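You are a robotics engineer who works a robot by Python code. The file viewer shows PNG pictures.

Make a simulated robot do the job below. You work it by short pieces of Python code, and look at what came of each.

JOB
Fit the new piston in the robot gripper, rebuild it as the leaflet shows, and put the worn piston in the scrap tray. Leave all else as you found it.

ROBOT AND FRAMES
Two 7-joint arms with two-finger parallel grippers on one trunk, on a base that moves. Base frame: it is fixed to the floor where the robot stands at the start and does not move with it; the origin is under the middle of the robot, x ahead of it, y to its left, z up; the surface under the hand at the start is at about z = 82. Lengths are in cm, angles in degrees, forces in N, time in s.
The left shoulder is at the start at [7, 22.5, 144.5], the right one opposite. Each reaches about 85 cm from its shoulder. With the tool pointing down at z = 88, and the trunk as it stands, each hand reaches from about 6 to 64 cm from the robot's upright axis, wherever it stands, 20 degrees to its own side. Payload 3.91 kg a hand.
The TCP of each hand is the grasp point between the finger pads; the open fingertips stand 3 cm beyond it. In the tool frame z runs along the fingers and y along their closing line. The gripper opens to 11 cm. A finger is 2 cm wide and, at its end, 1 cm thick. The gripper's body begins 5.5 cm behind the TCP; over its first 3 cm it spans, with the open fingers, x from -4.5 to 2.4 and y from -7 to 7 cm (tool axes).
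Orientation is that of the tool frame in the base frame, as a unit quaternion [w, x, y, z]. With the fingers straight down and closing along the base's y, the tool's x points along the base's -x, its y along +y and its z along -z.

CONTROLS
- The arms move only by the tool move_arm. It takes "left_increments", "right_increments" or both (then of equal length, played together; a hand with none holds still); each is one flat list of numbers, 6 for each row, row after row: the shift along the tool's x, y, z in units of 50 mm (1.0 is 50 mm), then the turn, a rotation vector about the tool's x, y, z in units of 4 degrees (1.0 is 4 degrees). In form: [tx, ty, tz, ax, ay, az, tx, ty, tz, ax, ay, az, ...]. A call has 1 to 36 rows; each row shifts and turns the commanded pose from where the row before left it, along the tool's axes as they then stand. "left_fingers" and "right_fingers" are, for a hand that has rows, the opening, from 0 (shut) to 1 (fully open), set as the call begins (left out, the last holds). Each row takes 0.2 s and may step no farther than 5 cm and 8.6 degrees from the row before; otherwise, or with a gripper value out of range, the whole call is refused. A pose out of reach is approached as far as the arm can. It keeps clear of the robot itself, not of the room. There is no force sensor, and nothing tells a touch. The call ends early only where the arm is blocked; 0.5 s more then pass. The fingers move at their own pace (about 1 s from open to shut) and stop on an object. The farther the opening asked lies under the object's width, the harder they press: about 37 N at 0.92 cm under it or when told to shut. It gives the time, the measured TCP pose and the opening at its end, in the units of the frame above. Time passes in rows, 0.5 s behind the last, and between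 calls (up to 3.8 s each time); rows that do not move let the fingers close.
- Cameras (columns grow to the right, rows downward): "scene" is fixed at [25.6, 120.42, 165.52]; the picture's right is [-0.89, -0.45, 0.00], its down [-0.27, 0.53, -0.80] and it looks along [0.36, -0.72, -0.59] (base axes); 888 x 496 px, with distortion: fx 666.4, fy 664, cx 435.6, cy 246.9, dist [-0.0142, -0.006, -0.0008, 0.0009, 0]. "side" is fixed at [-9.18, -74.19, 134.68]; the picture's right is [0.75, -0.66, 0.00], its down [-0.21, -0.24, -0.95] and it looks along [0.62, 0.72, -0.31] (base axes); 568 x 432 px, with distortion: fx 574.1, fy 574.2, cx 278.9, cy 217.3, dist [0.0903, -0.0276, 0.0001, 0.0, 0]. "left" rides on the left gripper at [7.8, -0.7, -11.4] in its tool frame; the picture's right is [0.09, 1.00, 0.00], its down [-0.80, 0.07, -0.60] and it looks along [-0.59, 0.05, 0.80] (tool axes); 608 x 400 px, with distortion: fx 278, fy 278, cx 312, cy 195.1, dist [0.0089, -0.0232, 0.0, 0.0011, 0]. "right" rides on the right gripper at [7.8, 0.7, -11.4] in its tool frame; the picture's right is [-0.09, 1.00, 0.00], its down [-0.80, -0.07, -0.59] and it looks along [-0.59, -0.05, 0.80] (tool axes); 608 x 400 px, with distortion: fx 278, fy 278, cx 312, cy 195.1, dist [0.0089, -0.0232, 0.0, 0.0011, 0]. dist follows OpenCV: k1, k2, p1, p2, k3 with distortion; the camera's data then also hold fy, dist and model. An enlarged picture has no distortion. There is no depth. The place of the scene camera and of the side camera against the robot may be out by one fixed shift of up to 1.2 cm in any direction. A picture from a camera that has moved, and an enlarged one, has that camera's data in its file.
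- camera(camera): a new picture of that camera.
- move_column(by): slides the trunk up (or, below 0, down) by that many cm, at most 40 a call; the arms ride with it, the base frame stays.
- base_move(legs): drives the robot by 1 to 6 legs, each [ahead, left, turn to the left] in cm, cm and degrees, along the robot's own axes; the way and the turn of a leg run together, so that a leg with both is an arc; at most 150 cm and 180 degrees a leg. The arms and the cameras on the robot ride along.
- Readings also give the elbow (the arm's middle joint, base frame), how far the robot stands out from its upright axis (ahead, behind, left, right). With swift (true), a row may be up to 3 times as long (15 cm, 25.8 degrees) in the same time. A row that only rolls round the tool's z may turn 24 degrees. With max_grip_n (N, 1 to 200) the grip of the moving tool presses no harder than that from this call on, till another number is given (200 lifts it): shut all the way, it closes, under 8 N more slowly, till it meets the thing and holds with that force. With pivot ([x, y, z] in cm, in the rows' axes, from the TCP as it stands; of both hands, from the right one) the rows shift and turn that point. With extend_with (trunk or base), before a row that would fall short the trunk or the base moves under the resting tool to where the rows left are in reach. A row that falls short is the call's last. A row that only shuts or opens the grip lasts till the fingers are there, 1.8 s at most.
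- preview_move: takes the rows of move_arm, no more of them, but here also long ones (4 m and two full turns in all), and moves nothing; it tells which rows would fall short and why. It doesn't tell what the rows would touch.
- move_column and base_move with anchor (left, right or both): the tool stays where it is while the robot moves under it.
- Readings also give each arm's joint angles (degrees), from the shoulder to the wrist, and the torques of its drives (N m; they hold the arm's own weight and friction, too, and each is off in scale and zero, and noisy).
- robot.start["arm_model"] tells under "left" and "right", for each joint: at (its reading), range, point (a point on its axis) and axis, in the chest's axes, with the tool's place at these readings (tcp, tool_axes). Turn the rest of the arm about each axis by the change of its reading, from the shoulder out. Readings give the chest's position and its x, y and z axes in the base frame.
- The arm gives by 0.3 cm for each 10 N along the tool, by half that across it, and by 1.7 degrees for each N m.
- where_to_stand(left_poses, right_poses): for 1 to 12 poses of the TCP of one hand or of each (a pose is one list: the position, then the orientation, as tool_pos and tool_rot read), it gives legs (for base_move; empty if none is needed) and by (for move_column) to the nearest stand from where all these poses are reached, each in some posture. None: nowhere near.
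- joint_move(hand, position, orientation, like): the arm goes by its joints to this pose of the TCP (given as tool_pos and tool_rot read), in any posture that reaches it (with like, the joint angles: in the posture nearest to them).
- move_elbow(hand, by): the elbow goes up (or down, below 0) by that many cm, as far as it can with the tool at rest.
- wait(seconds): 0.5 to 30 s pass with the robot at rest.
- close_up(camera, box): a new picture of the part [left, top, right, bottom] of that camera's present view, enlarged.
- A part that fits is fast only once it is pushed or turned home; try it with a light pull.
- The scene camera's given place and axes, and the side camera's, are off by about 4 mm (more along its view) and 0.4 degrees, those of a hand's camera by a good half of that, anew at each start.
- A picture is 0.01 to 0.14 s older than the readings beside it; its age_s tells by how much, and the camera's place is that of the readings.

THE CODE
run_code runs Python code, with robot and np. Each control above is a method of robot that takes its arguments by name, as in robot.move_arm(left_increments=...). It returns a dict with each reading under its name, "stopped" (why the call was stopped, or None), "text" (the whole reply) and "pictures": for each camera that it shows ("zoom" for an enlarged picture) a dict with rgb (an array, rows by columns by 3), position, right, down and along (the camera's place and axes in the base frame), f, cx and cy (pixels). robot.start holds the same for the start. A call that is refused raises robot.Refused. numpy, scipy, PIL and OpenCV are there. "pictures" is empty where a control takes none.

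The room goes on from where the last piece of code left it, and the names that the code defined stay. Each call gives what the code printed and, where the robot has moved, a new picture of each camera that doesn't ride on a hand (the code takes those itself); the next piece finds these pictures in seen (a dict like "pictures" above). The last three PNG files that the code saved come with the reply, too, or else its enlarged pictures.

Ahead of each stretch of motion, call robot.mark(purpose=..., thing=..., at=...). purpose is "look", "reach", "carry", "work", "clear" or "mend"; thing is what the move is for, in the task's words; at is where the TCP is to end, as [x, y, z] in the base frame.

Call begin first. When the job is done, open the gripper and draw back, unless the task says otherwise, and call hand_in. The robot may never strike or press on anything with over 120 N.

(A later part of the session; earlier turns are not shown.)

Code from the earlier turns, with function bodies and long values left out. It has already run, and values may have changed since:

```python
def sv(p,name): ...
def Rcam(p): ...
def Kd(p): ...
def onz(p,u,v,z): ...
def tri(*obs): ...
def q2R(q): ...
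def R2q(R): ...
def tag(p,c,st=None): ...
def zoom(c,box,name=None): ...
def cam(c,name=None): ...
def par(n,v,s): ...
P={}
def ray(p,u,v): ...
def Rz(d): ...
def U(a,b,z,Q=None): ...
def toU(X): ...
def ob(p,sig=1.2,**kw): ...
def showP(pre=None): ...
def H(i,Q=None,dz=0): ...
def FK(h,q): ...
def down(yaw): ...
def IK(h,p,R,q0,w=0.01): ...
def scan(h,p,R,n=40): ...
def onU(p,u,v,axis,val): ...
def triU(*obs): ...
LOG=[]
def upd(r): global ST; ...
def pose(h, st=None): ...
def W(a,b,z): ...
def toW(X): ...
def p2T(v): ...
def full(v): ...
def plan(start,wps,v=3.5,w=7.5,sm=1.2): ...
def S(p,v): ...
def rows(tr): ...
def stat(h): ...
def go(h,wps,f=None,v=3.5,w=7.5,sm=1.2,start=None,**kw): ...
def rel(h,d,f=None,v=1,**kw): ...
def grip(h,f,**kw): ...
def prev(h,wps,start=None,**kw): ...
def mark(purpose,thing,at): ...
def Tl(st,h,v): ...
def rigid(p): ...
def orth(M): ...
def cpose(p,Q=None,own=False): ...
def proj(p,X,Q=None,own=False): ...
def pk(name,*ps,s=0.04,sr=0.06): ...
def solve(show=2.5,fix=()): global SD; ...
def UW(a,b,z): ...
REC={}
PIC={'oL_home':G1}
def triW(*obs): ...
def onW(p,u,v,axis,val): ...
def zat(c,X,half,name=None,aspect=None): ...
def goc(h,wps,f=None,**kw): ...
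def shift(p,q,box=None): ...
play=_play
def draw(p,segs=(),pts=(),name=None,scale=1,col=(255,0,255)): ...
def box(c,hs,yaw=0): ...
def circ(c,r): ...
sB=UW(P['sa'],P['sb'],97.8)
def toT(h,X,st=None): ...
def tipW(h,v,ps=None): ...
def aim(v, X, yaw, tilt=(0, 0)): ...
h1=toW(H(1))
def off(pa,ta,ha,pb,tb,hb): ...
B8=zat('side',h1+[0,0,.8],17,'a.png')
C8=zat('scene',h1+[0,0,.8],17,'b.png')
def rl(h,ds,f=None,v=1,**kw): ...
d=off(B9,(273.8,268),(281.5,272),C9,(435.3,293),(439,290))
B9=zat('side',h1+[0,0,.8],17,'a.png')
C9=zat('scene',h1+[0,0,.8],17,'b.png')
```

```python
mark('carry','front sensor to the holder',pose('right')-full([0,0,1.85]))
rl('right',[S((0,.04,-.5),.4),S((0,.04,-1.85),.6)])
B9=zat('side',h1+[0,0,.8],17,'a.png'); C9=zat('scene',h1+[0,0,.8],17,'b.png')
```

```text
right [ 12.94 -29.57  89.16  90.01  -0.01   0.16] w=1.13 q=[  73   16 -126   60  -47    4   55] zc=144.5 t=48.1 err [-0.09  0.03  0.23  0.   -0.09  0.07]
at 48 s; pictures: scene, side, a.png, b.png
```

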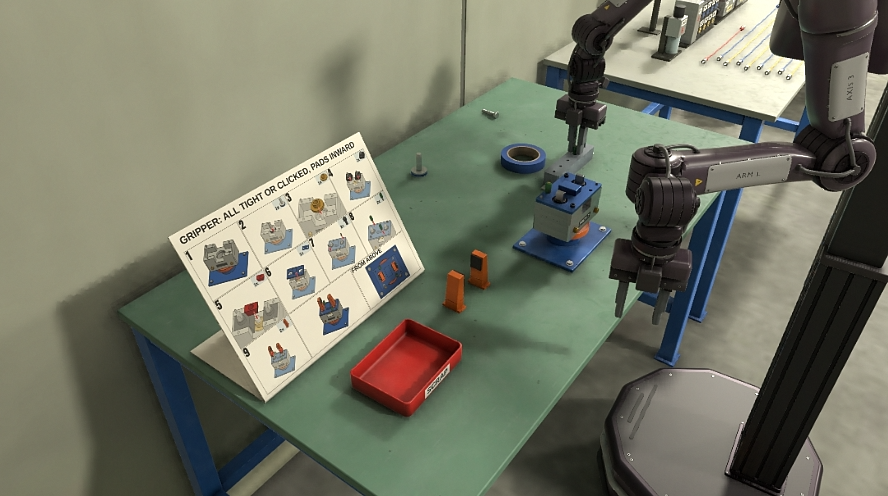

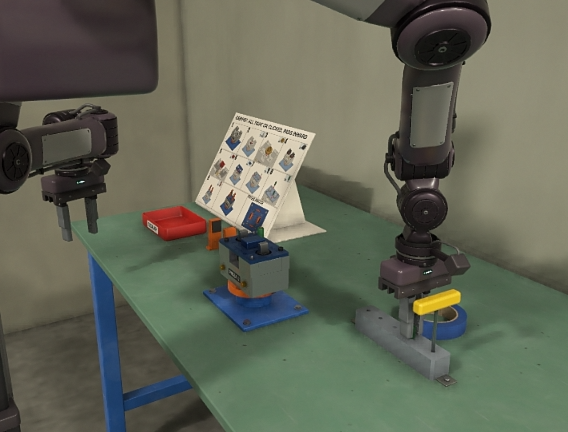

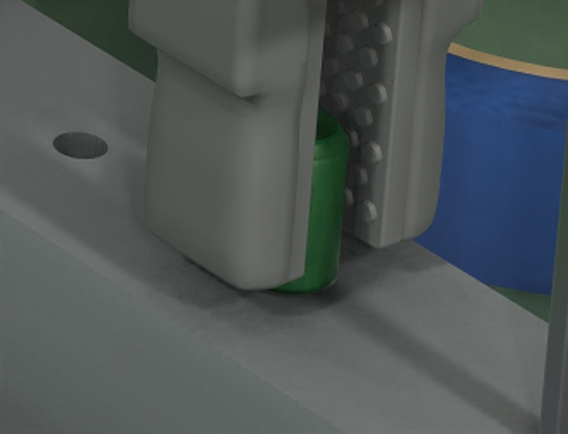

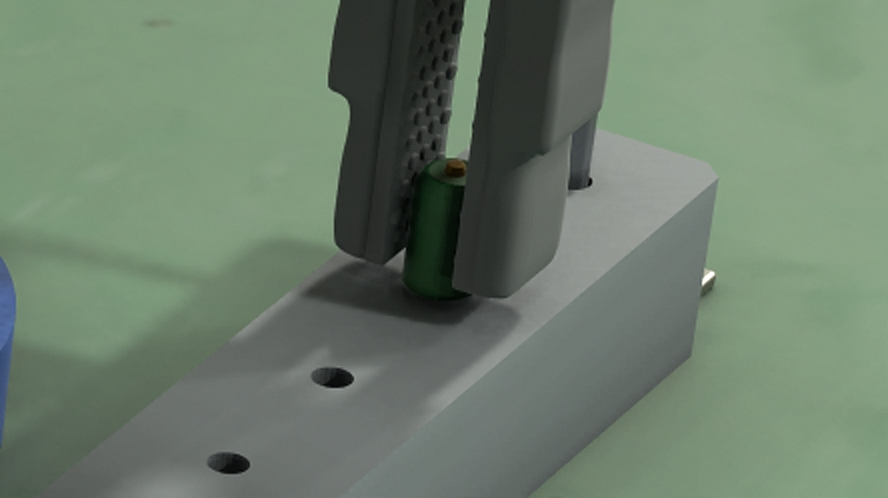

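```python
CMD={'left':pose('left')*[1,1,1,1,.5,.5],'right':pose('right')-full([0,0,.1])}
def mv(h,wps,f=None,g=.4,v=3.5,w=7.5,sm=1.2,**kw):
    tr=plan(CMD[h],wps,v,w,sm); r=play({h:tr},{} if f is None else {h:f},**kw)
    CMD[h]=tr[-1]+(1 if r['stopped'] else g)*(pose(h)-tr[-1]); return r
def mv2(wl,wr,fing={},g=.4,**kw):
    trs={'left':plan(CMD['left'],wl),'right':plan(CMD['right'],wr)}; r=play(trs,fing,**kw)
    for h in trs: CMD[h]=trs[h][-1]+(1 if r['stopped'] else g)*(pose(h)-trs[h][-1])
    return r
def rl(h,ds,f=None,v=1,g=0,**kw):
    p=CMD[h].copy(); return mv(h,[S(p+full(d['p']),d['v']) if isinstance(d,dict) else p+full(d) for d in ds],f,g,v,**kw)
def prev(h,wps,start=None,**kw):
    rs=rows(plan(CMD[h] if start is None else start,wps,**kw))
    return robot.preview_move(**{h+'_increments':[float(x) for x in rs[:36].ravel()]})['text']
REC['sF_park']=pose('right')
p=CMD['right']; w=[S(p+full([0,0,4]),2),(p[0]-1,p[1]+2,99.5,88),(5,-6,102,35),(sB[0],sB[1],101.5,20),S((sB[0],sB[1],99.8,20),1.2)]
t=prev('right',w);print(t)
if t.startswith('every'):
    mark('clear','front sensor',p+full([0,0,4])); grip('right',2.6)
    mark('reach','back green sensor',sB); mv('right',w)
    E6=zoom('right',[230,50,390,200],'a.png'); B10=zoom('side',[215,195,285,265],'b.png')
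```

```text
right hand would fall short: row 15, 16, 17 (row 15: the arm would meet the robot's body; short by 2.5 cm and 4.0 degrees; no clear posture reaches the last pose from here; it does with the base 7.1 cm ahead and 7.1 to the left; it does with the tool turned by [15.0, 3.0, 0.0] degrees about the base axes; with extend_with the robot looks for a place from which the rows are in reach)
at 48 s; pictures: scene, side
```

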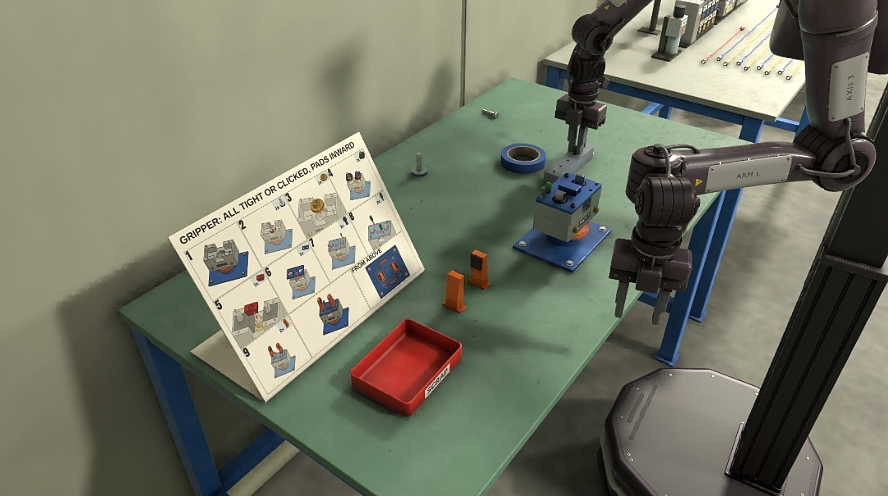

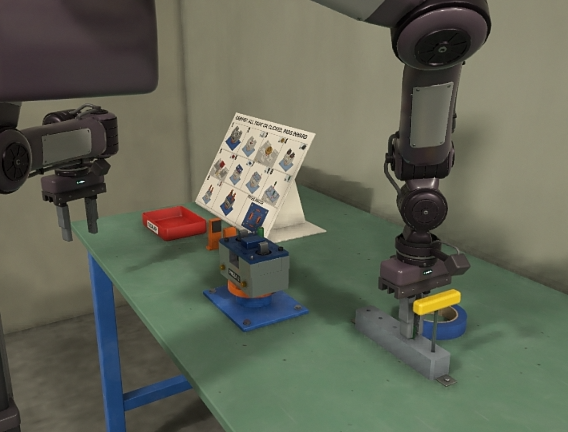

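```python
p=CMD['right']
for tg in [(3.3,2.9,98,20),(3.3,2.9,98,90),(-3.23,4.8,105,90),(-3.23,4.8,98,90),(3.23,-4.8,105,90),(3.23,-4.8,98,90),(-3.23,2,105,90),(-3.23,0,105,90)]:
    print(tg,prev('right',[p+full([0,0,10]),(5,-10,106,tg[3]),tg]))
ps=[list(W(*t[:3]))+R2q(p2T(full(t))[1]) for t in [(3.3,2.9,97.5,20),(-3.23,4.8,107,90),(-3.23,4.8,97,90),(3.23,-4.8,107,90),(13,-34.5,96,10),(13,-29.6,89,90)]]
print(robot.where_to_stand(right_poses=ps)['text'])
def chestIK(h,t,base,q0):
    x,y,th,zc=base; X,R=p2T(full(t)); Rb=Rz(th); q,e=IK(h,Rb.T@(X-[x+.6,y,zc]),Rb.T@R,np.array(q0,float),.002); return q.round(0),round(e,2)
for base in [(11.8,-4.8,-5,144.5),(12,3,-5,144.5),(12,-4.8,8,144.5),(14,2,0,144.5)]:
    print(base)
    for t in [(3.3,2.9,97.5,20),(-3.23,4.8,105,90),(-3.23,4.8,97,90),(13,-34.5,96,10),(13,-29.6,89,90)]: print('  ',t,*chestIK('right',t,base,[73,-5,-106,72,-73,-12,120]))
```

```text
(3.3, 2.9, 98, 20) right hand would fall short: row 17, 18 (row 17: the arm would meet the robot's body; short by 2.5 cm and 0.0 degrees; no clear posture reaches the last pose from here; it does with the base 7.1 cm ahead and 7.1 to the left; it does with the tool turned by [15.0, 3.0, 0.0] degrees about the base axes; with extend_with the robot looks for a place from which the rows are in reach)
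(3.3, 2.9, 98, 90) right hand would fall short: row 14, 15 (row 14: the arm would meet the robot's body; short by 2.9 cm and 0.0 degrees; no clear posture reaches the last pose from here; it does with the base 7.1 cm ahead and 7.1 to the left; it does with the tool turned by [15.0, -3.0, 0.0] degrees about the base axes; with extend_with the robot looks for a place from which the rows are in reach)
(-3.23, 4.8, 105, 90) right hand would fall short: row 15, 16 (row 15: the arm would meet the robot's body; short by 2.3 cm and 0.0 degrees; no clear posture reaches the last pose from here; it does with the base 7.1 cm ahead and 7.1 to the left; it does with the tool turned by [12.0, 9.0, 0.0] degrees about the base axes; with extend_with the robot looks for a place from which the rows are in reach)
(-3.23, 4.8, 98, 90) right hand would fall short: row 14, 15, 16 (row 14: the arm would meet the robot's body; short by 0.9 cm and 0.0 degrees; no clear posture reaches the last pose from here; it does with the base 7.1 cm ahead and 7.1 to the left; it does with the tool turned by [15.0, -3.0, 0.0] degrees about the base axes; with extend_with the robot looks for a place from which the rows are in reach)
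(3.23, -4.8, 105, 90) every row is in reach
(3.23, -4.8, 98, 90) every row is in reach
(-3.23, 2, 105, 90) every row is in reach
(-3.23, 0, 105, 90) every row is in reach
legs: [[7.5, 7.5, 0.0]]
by: 0.0
(11.8, -4.8, -5, 144.5)
   (3.3, 2.9, 97.5, 20) [ 31. -21. -40.  49. -41. -82.  70.] 1.0
   (-3.23, 4.8, 105, 90) [ 69. -21. -91.  55. -82. -20.  80.] 1.18
   (-3.23, 4.8, 97, 90) [ 19. -21. -48.  60. -20. -87. -14.] 0.75
   (13, -34.5, 96, 10) [  71.   33. -104.   72.  -62.   -7.  124.] 0.0
   (13, -29.6, 89, 90) [  64.   20. -106.   55.  -56.   -6.   42.] 0.0
(12, 3, -5, 144.5)
   (3.3, 2.9, 97.5, 20) [  70.  -11. -106.   53.  -69.   -8.  140.] 0.0
   (-3.23, 4.8, 105, 90) [  77.   -9. -102.   74.  -77.   -9.   88.] 0.0
   (-3.23, 4.8, 97, 90) [  69.  -12. -108.   63.  -69.  -12.   81.] 0.0
   (13, -34.5, 96, 10) [  71.   41. -103.   70.  -61.   -5.  114.] 0.0
   (13, -29.6, 89, 90) [  64.   28. -105.   56.  -55.   -4.   34.] 0.0
(12, -4.8, 8, 144.5)
   (3.3, 2.9, 97.5, 20) [  71.   -7. -105.   53.  -69.   -8.  150.] 0.0
   (-3.23, 4.8, 105, 90) [  78.   -8. -101.   70.  -77.   -8.   96.] 0.0
   (-3.23, 4.8, 97, 90) [  69.  -11. -107.   59.  -69.  -11.   89.] 0.0
   (13, -34.5, 96, 10) [  71.   54. -107.   86.  -57.   -9.  130.] 0.0
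   (13, -29.6, 89, 90) [  64.   40. -108.   72.  -51.   -9.   50.] 0.0
(14, 2, 0, 144.5)
   (3.3, 2.9, 97.5, 20) [  71.   -3. -106.   64.  -69.  -11.  148.] 0.0
   (-3.23, 4.8, 105, 90) [  78.   -4. -102.   82.  -77.  -10.   96.] 0.0
   (-3.23, 4.8, 97, 90) [  69.   -7. -108.   71.  -69.  -14.   88.] 0.0
   (13, -34.5, 96, 10) [  71.   52. -105.   81.  -58.   -7.  120.] 0.0
   (13, -29.6, 89, 90) [  64.   39. -107.   69.  -52.   -7.   41.] 0.0
at 48 s; pictures: scene, side
```

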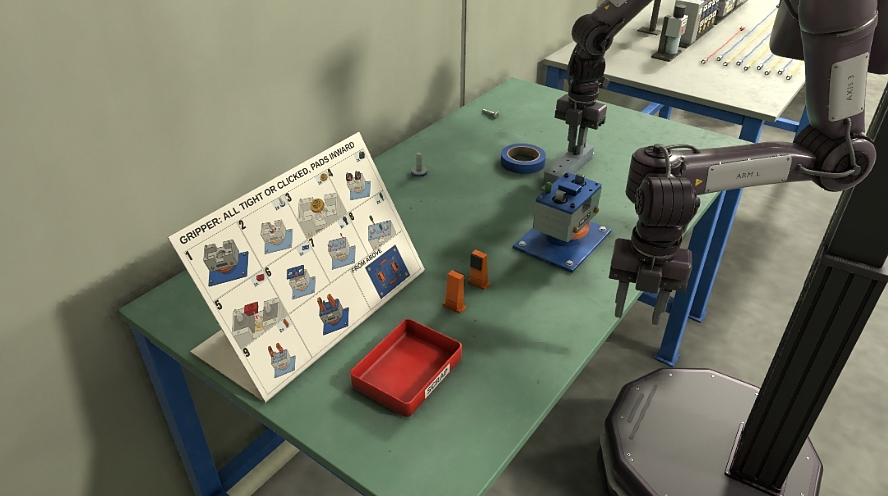

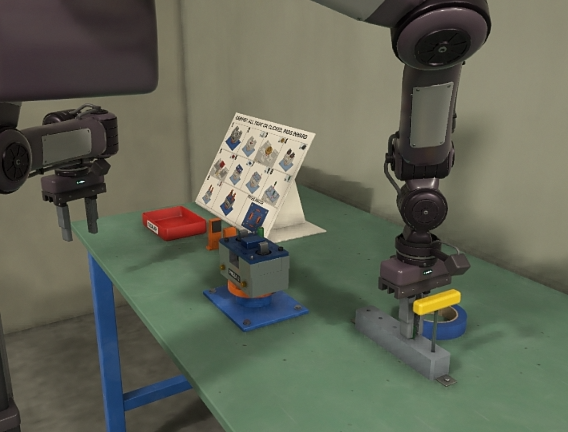

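```python
p=CMD['right'].copy()
mark('clear','front sensor',p+full([0,0,4])); grip('right',2.6)
mv('right',[S(p+full([0,0,4]),2),(p[0]-2,p[1]+3,101.5,80)])
mark('reach','back green sensor',sB)
r=upd(robot.base_move(legs=[[1.0,7.8,5]])); print(r['robot x, y, heading'])
for h in CMD: CMD[h]=pose(h); print(stat(h))
w=[(sB[0]+.5,sB[1]-2,101.5,25),S((sB[0],sB[1],101,20),2),S((sB[0],sB[1],99.8,20),1.2)]
t=prev('right',w+[(*sB,20)]);print(t)
if t.startswith('every'):
    mv('right',w)
    E6=zoom('right',[230,50,390,200],'a.png'); B10=zoom('side',[215,195,285,265],'b.png')
```

```text
right [ 12.96 -29.6   89.17  90.01   0.     0.  ] w=2.63 q=[  73   16 -126   59  -47    4   55] zc=144.5 t=49.1
right [ 10.93 -26.8  101.4   80.2    0.    -0.16] w=2.63 q=[  87   25 -118   84  -60    0   75] zc=144.53 t=50.7 err [-0.01 -0.23 -0.1   0.2   0.   -0.16]
[13.5, 2.53, 0.1]
left [-29.95  34.88  95.74 115.26  -0.21  -0.41] w=4.64 q=[-19 -11  38 113  80 -94 -14] zc=144.49 t=52.4
right [ 11.45 -14.23 101.57  85.2   -0.15  -0.33] w=2.63 q=[  87   25 -118   84  -60    0   75] zc=144.49 t=52.4
every row is in reach
right [ 3.21  2.6  99.91 19.91  0.    0.  ] w=2.63 q=[  73    0 -102   68  -72  -12  149] zc=144.43 t=55.2 err [-0.06 -0.27  0.11 -0.09  0.    0.  ]
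at 55 s; pictures: scene, side, a.png, b.png
```

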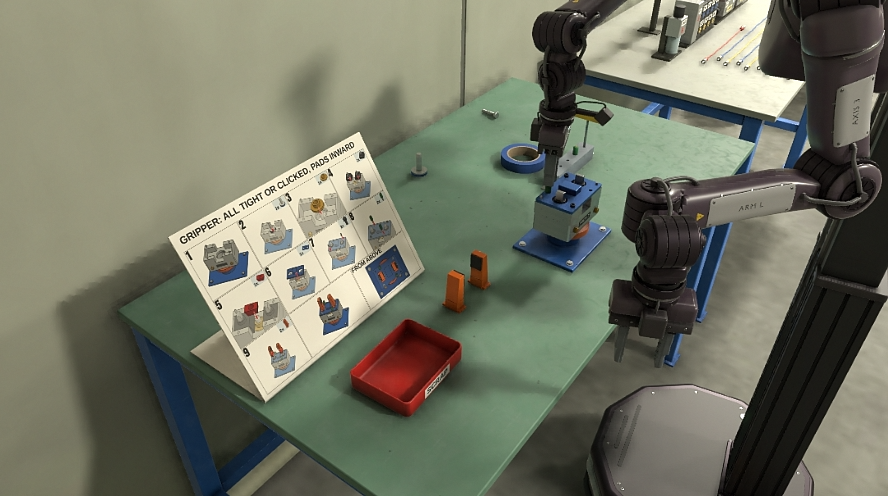

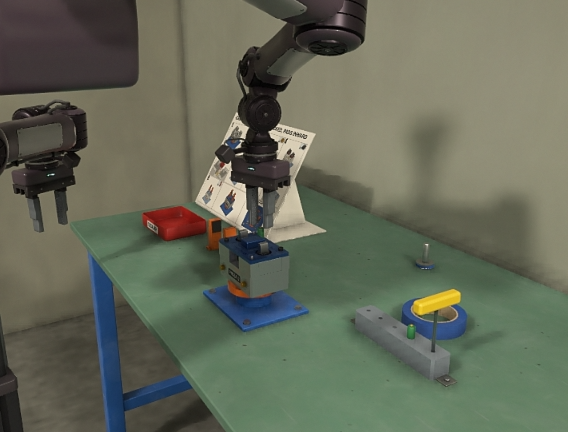

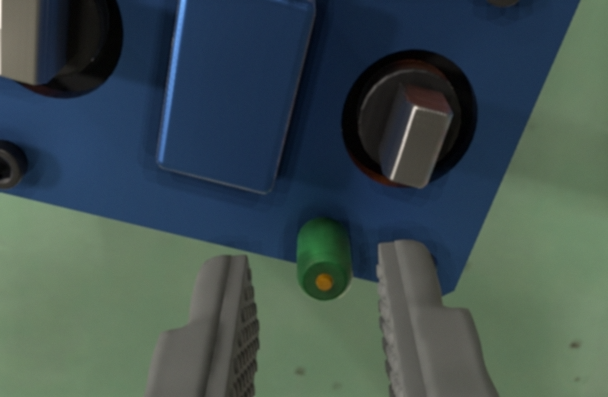

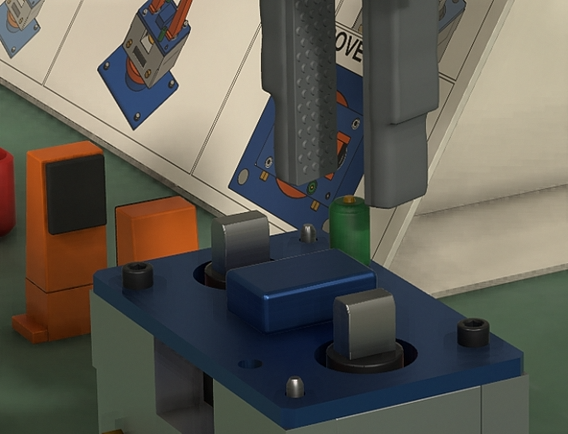

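```python
X=onW(E6,324,283,2,P['sz']); p=pose('right'); print(X,sB); d=X-p[:3]; d[2]=97.7-p[2]; print(d)
rl('right',[S((d[0],d[1],-.8),.8),S(d,.8)])
E7=zoom('right',[230,70,390,210],'a.png')
grip('right',0); REC['sB_home']=pose('right'); PIC['sB_home']=zoom('right',[230,70,390,210],'b.png')
mark('work','pull the back sensor out',pose('right')+full([0,0,4]))
rl('right',[S((0,0,.8),.4),S((0,0,4.3),1)],g=.3)
E8=zoom('right',[230,70,390,210],'c.png');B11=zoom('side',[225,195,295,265]); C11=zoom('scene',[520,150,590,205])
```

```text
[ 3.31  2.81 96.45] [ 3.27  2.86 97.8 ]
[ 0.1   0.21 -2.21]
right [ 3.17  2.82 97.47 19.91  0.    0.  ] w=2.63 q=[  72   -2 -105   65  -69  -11  148] zc=144.39 t=56.6 err [-0.17 -0.15 -0.16 -0.06  0.    0.  ]
right [ 3.18  2.85 97.45 20.02  0.    0.  ] w=1.15 q=[  72   -2 -105   65  -69  -11  147] zc=144.46 t=57.3
right [  3.48   2.74 101.74  20.02   0.     0.  ] w=1.14 q=[  75    0 -102   71  -74  -10  151] zc=144.39 t=59.0 err [ 0.14 -0.23 -0.19  0.06  0.    0.  ]
at 59 s; pictures: scene, side, a.png, b.png, c.png
```

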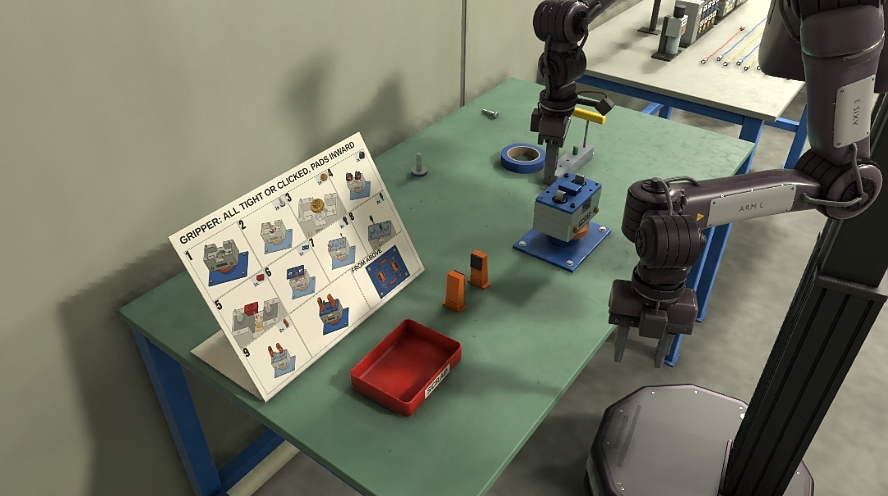

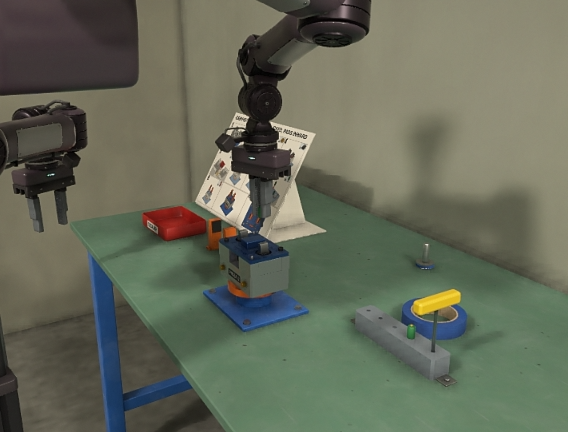

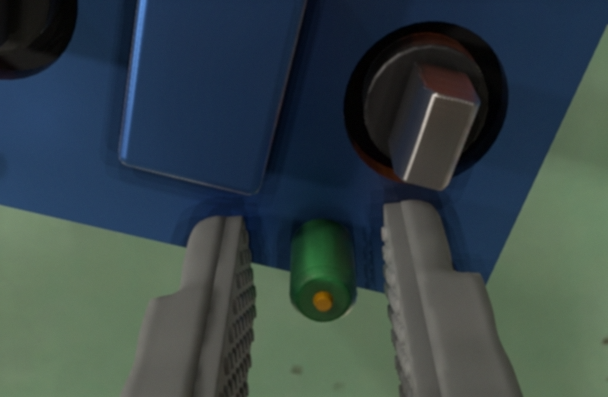

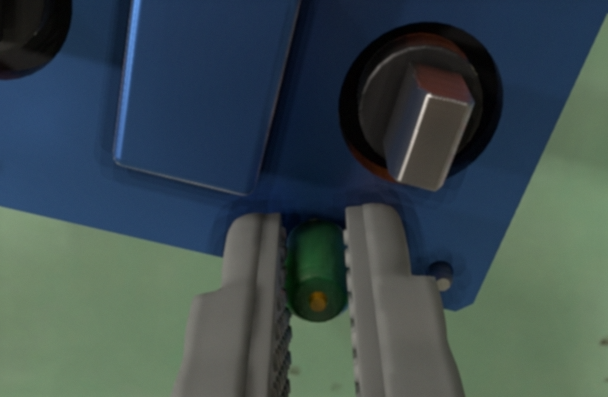

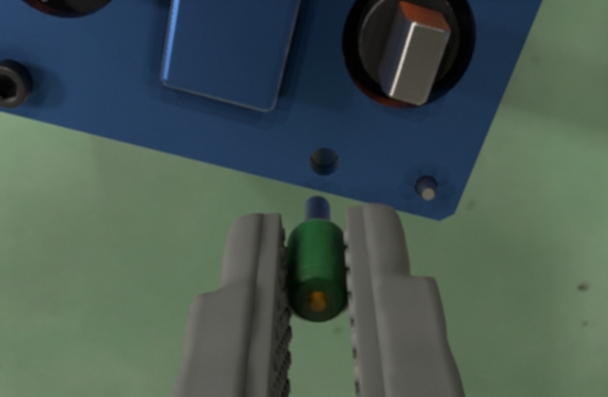

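```python
sT=np.array([-.08,0,5.4]); h2=toW(H(2))+[0,-.04,-.04]
t=aim(sT,h2+[0,0,1.3],90)
mark('carry','back sensor to the holder',t-full([0,0,3.3]))
mv('right',[(7,-8,102,45),(t[0],t[1]+.3,97.5,90),S(t+full([0,0,2.5]),2),S(t,1.2)])
E9=zoom('right',[260,90,360,190],'a.png');B12=zat('side',h2+[0,0,.8],17,'b.png'); C12=zat('scene',h2+[0,0,.8],17,'c.png')
```

```text
right [ 12.85 -26.    91.77  89.92   0.     0.  ] w=1.14 q=[  78   33 -125   74  -47    0   54] zc=144.57 t=63.2 err [-0.1  -0.03 -0.34 -0.08  0.    0.  ]
at 63 s; pictures: scene, side, a.png, b.png, c.png
```

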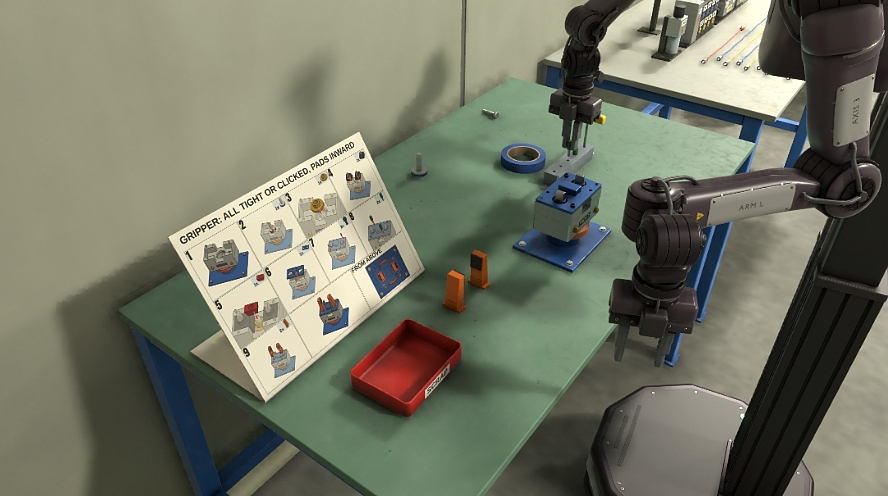

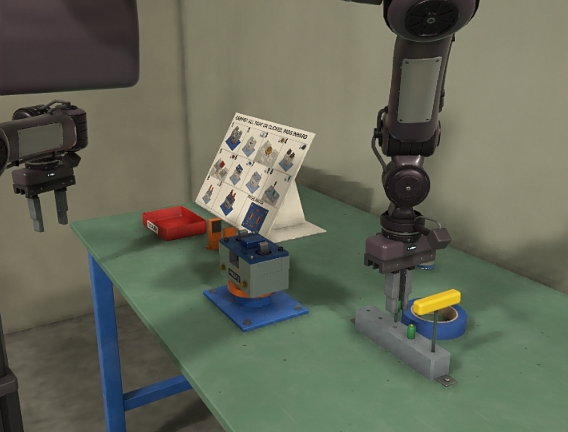

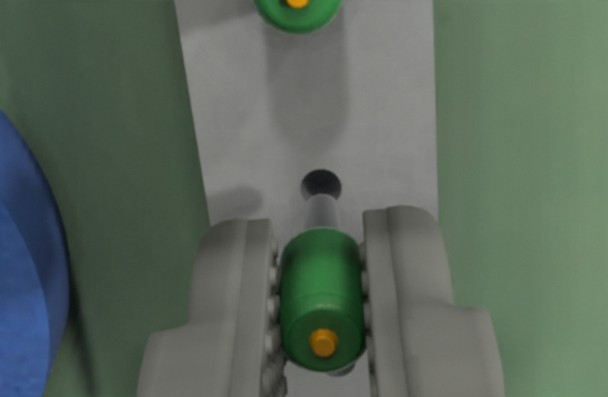

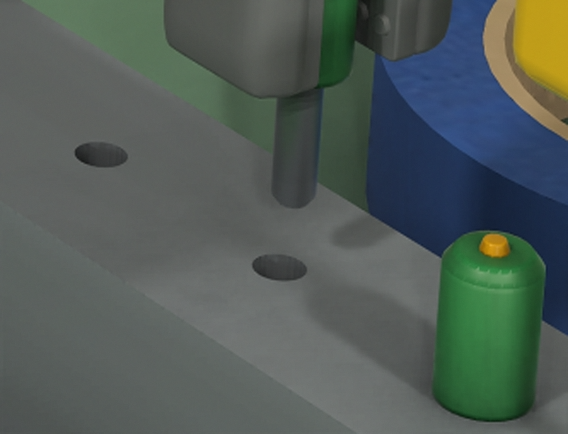

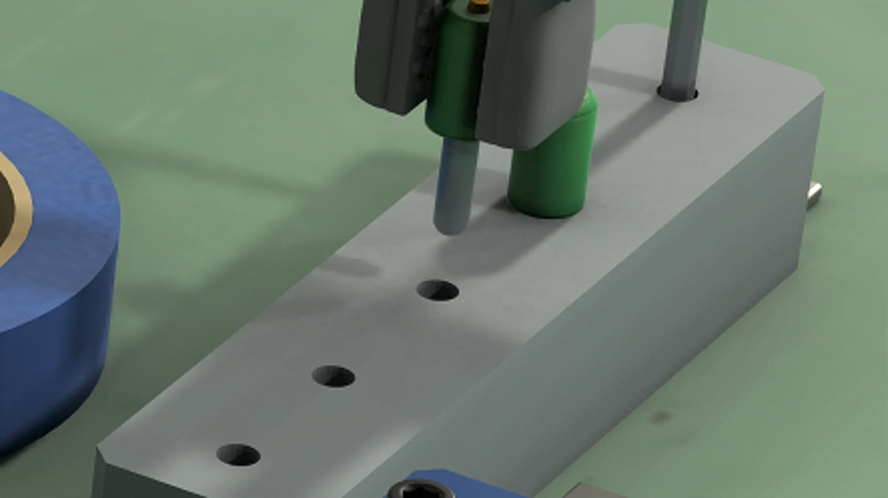

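```python
d=off(B12,(293.7,201),(279.5,267.5),C12,(450.5,229),(437.5,290))
rl('right',[S((d[0],d[1],d[2]+.2),.4)])
B13=zat('side',h2+[0,0,.8],17,'b.png'); C13=zat('scene',h2+[0,0,.8],17,'c.png')
```

```text
tip [ 12.94 -26.04  86.52] [0. 0.] hole [ 12.95 -25.86  85.45] [0. 0.] d [ 0.01  0.18 -1.08]
right [ 12.85 -25.64  91.05  89.92   0.01  -0.16] w=1.14 q=[  76   32 -124   73  -47    0   54] zc=144.57 t=64.4 err [-0.07  0.16 -0.05 -0.05  0.01 -0.16]
at 64 s; pictures: scene, side, b.png, c.png
```

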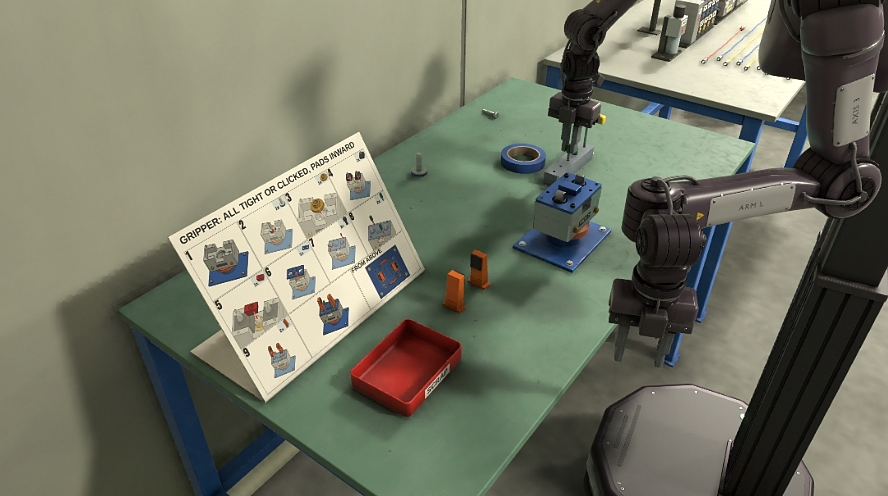

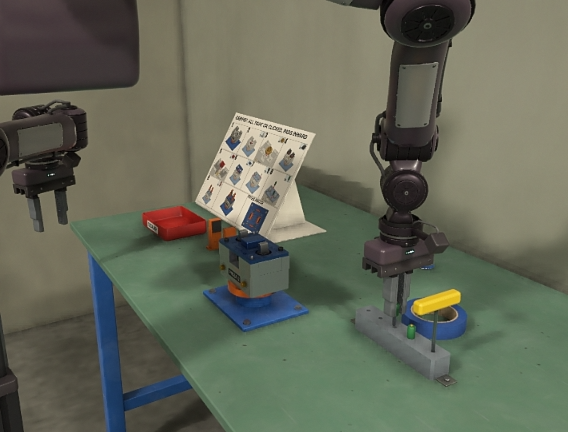

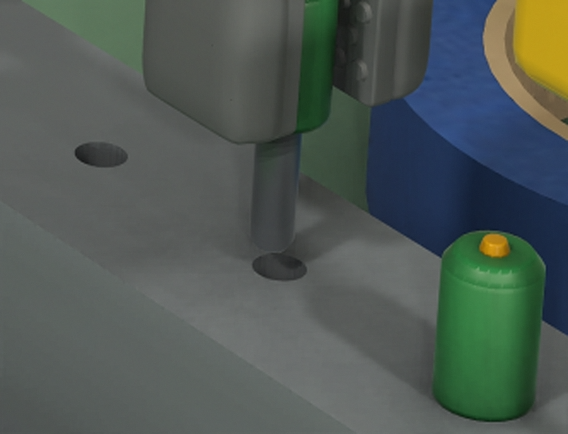

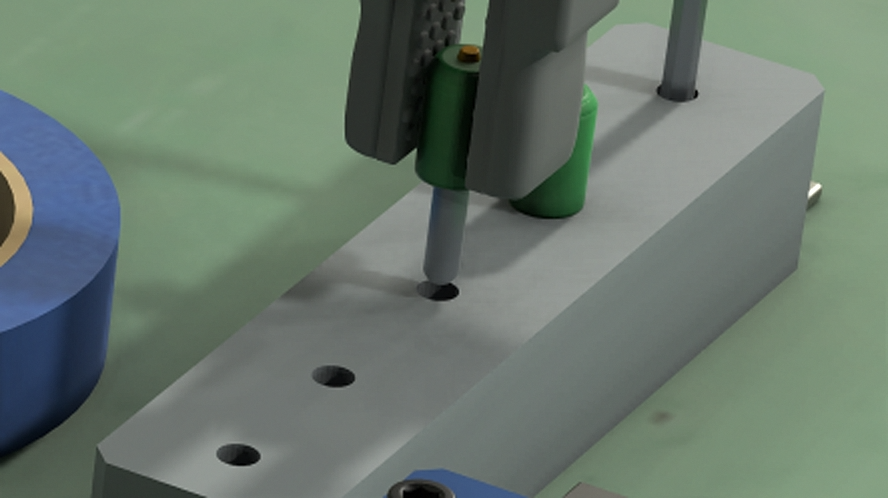

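```python
d=off(B13,(272.7,246),(279.5,267.5),C13,(439.7,278),(437.5,290))
rl('right',[S((d[0],d[1]-.02,-.05),.12),S((d[0],d[1]-.02,-.65),.3)])
B13=zat('side',h2+[0,0,.8],17,'b.png'); C13=zat('scene',h2+[0,0,.8],17,'c.png')
```

```text
tip [ 12.89 -25.76  85.74] [0. 0.] hole [ 12.95 -25.86  85.45] [0. 0.] d [ 0.06 -0.1  -0.29]
right [ 12.95 -25.89  90.33  89.92   0.18  -0.15] w=1.14 q=[  75   32 -125   71  -46    0   54] zc=144.57 t=65.7 err [-0.03  0.02 -0.12 -0.05  0.18 -0.15]
at 66 s; pictures: scene, side, b.png, c.png
```

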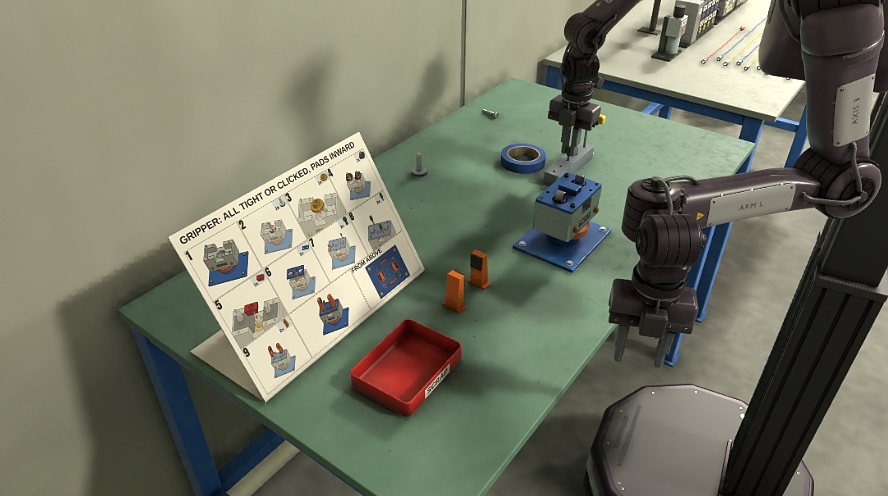

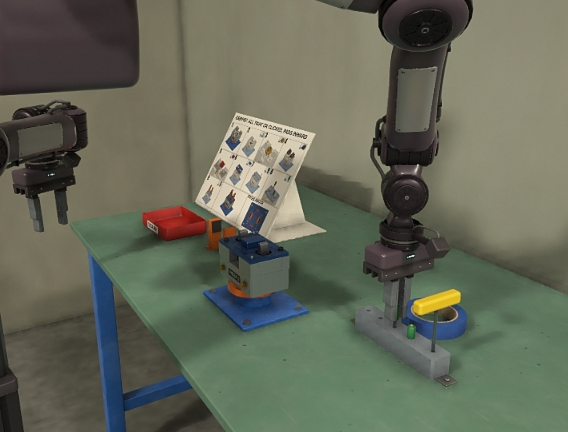

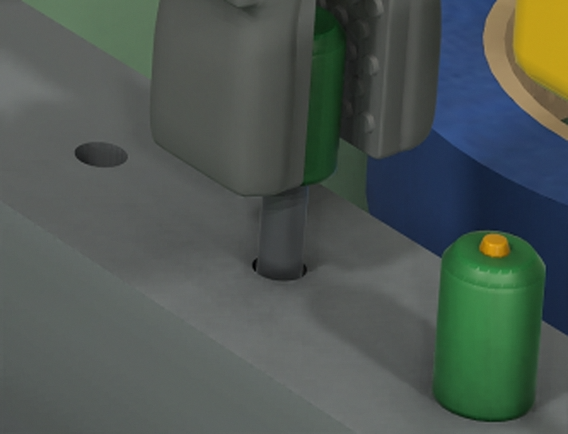

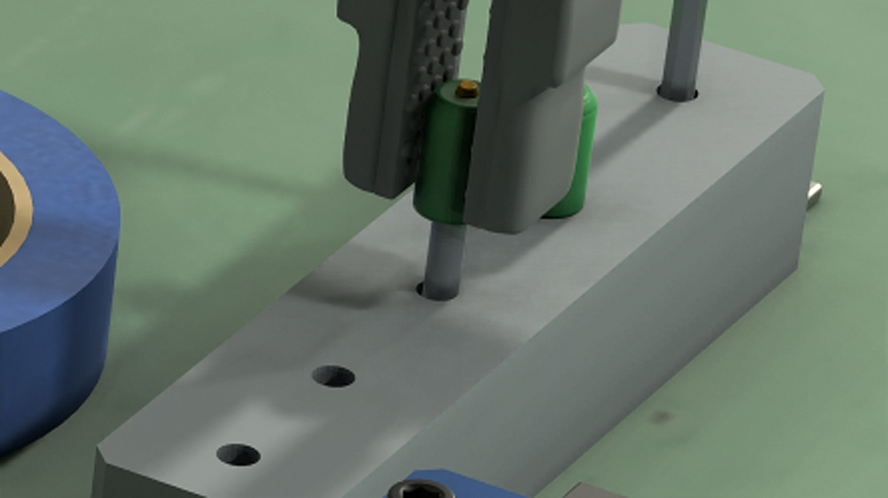

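```python
rl('right',[S((0.02,0,-1.5),.6)]); REC['sB_park']=pose('right')
p=CMD['right'].copy()
mark('clear','back sensor',p+full([0,0,4])); grip('right',3.4)
kx=(12.92,-34.5)
w=[S(p+full([0,0,4]),2),(p[0],p[1],99.5,75),(kx[0],kx[1]+1,100.5,8),S((*kx,100,0),1.5),S((*kx,98.5,0),1.2)]
t=prev('right',w+[(*kx,94,0)]);print(t)
if t.startswith('every'):
    mark('reach','hex key',(*kx,94.05)); mv('right',w)
    E10=zoom('right',[220,30,400,230],'a.png'); B14=zoom('side',[385,255,485,365],'b.png'); C14=zoom('scene',[555,85,635,175],'c.png')
```

```text
right [ 12.98 -25.93  88.8   89.92   0.     0.  ] w=1.14 q=[  74   30 -126   68  -44    2   54] zc=144.54 t=66.9 err [-0.01 -0.01 -0.15 -0.05  0.    0.  ]
right [ 13.02 -25.93  88.75  89.92   0.     0.  ] w=3.45 q=[  74   30 -126   68  -44    2   54] zc=144.53 t=67.6
every row is in reach
right [ 12.99 -34.67  98.43   0.39   0.22   0.14] w=3.45 q=[  77   53 -110   84  -60   -4  131] zc=144.6 t=71.5 err [ 0.07 -0.17 -0.07  0.39  0.22  0.14]
at 71 s; pictures: scene, side, a.png, b.png, c.png
```

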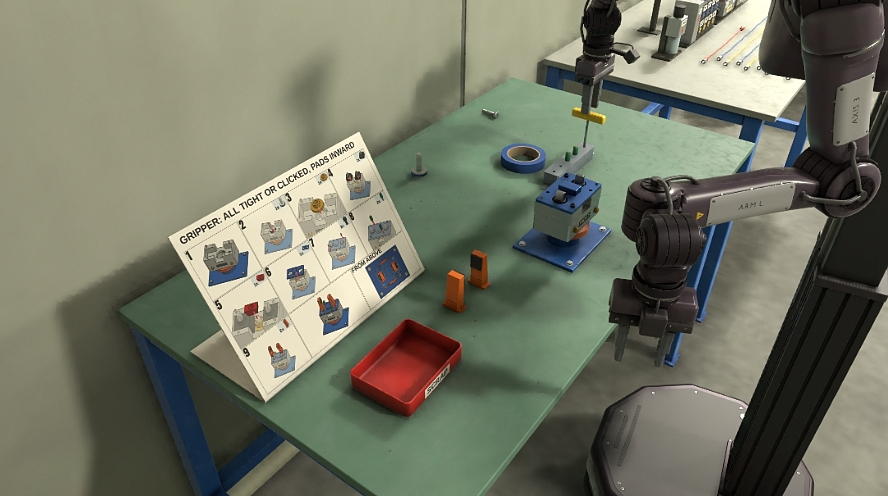

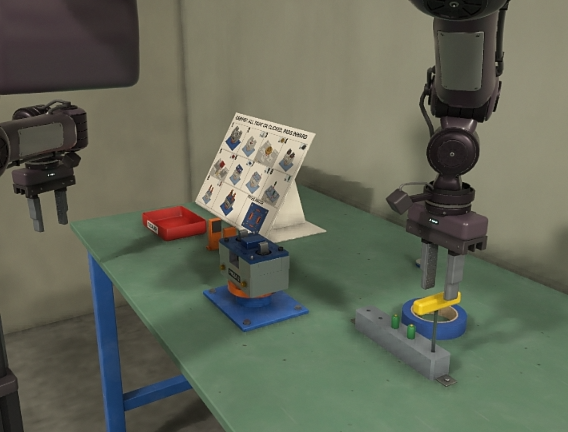

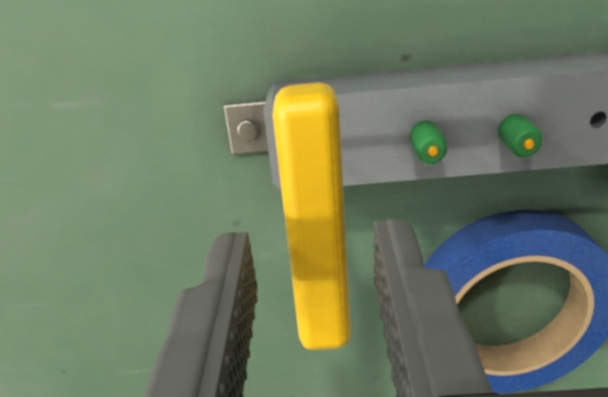

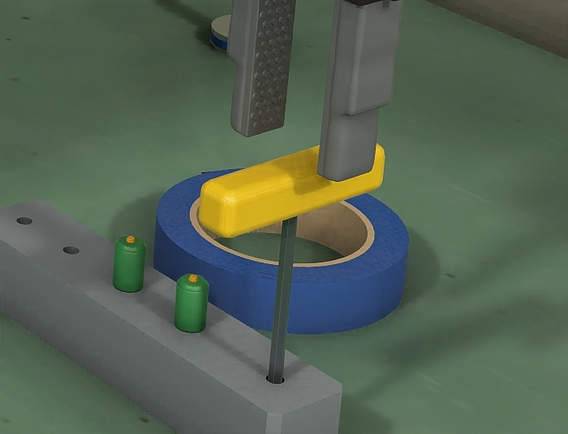

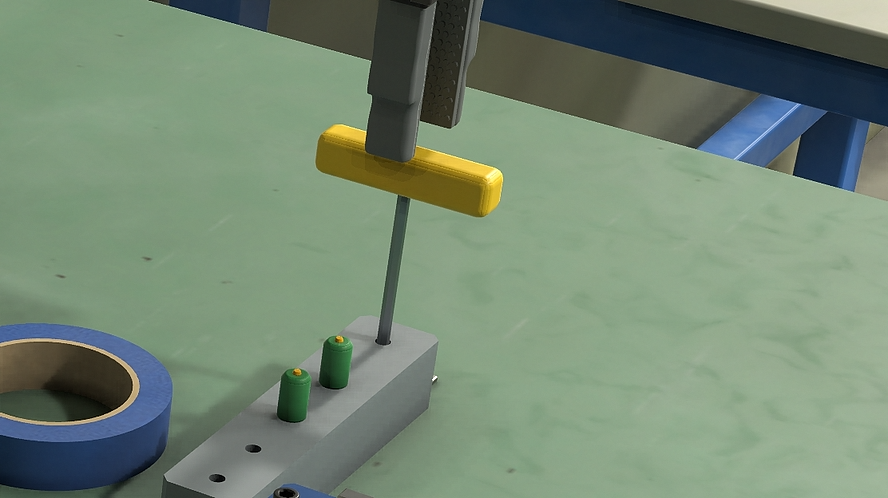

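```python
kb=box((12.92,-34.5,94.05),(4.0,.9,.9),0)
fb=[]
for s in(-1,1):
    c=tipW('right',(0,s*(3.45/2+.5),1.5)); fb+=box(c,(1,.5,1.5),0)
draw(E10,kb+fb,name='a.png',scale=2);draw(B14,kb+fb,name='b.png',scale=2);draw(C14,kb+fb,name='c.png',scale=2);
```

```text
at 71 s; pictures: a.png, b.png, c.png
```

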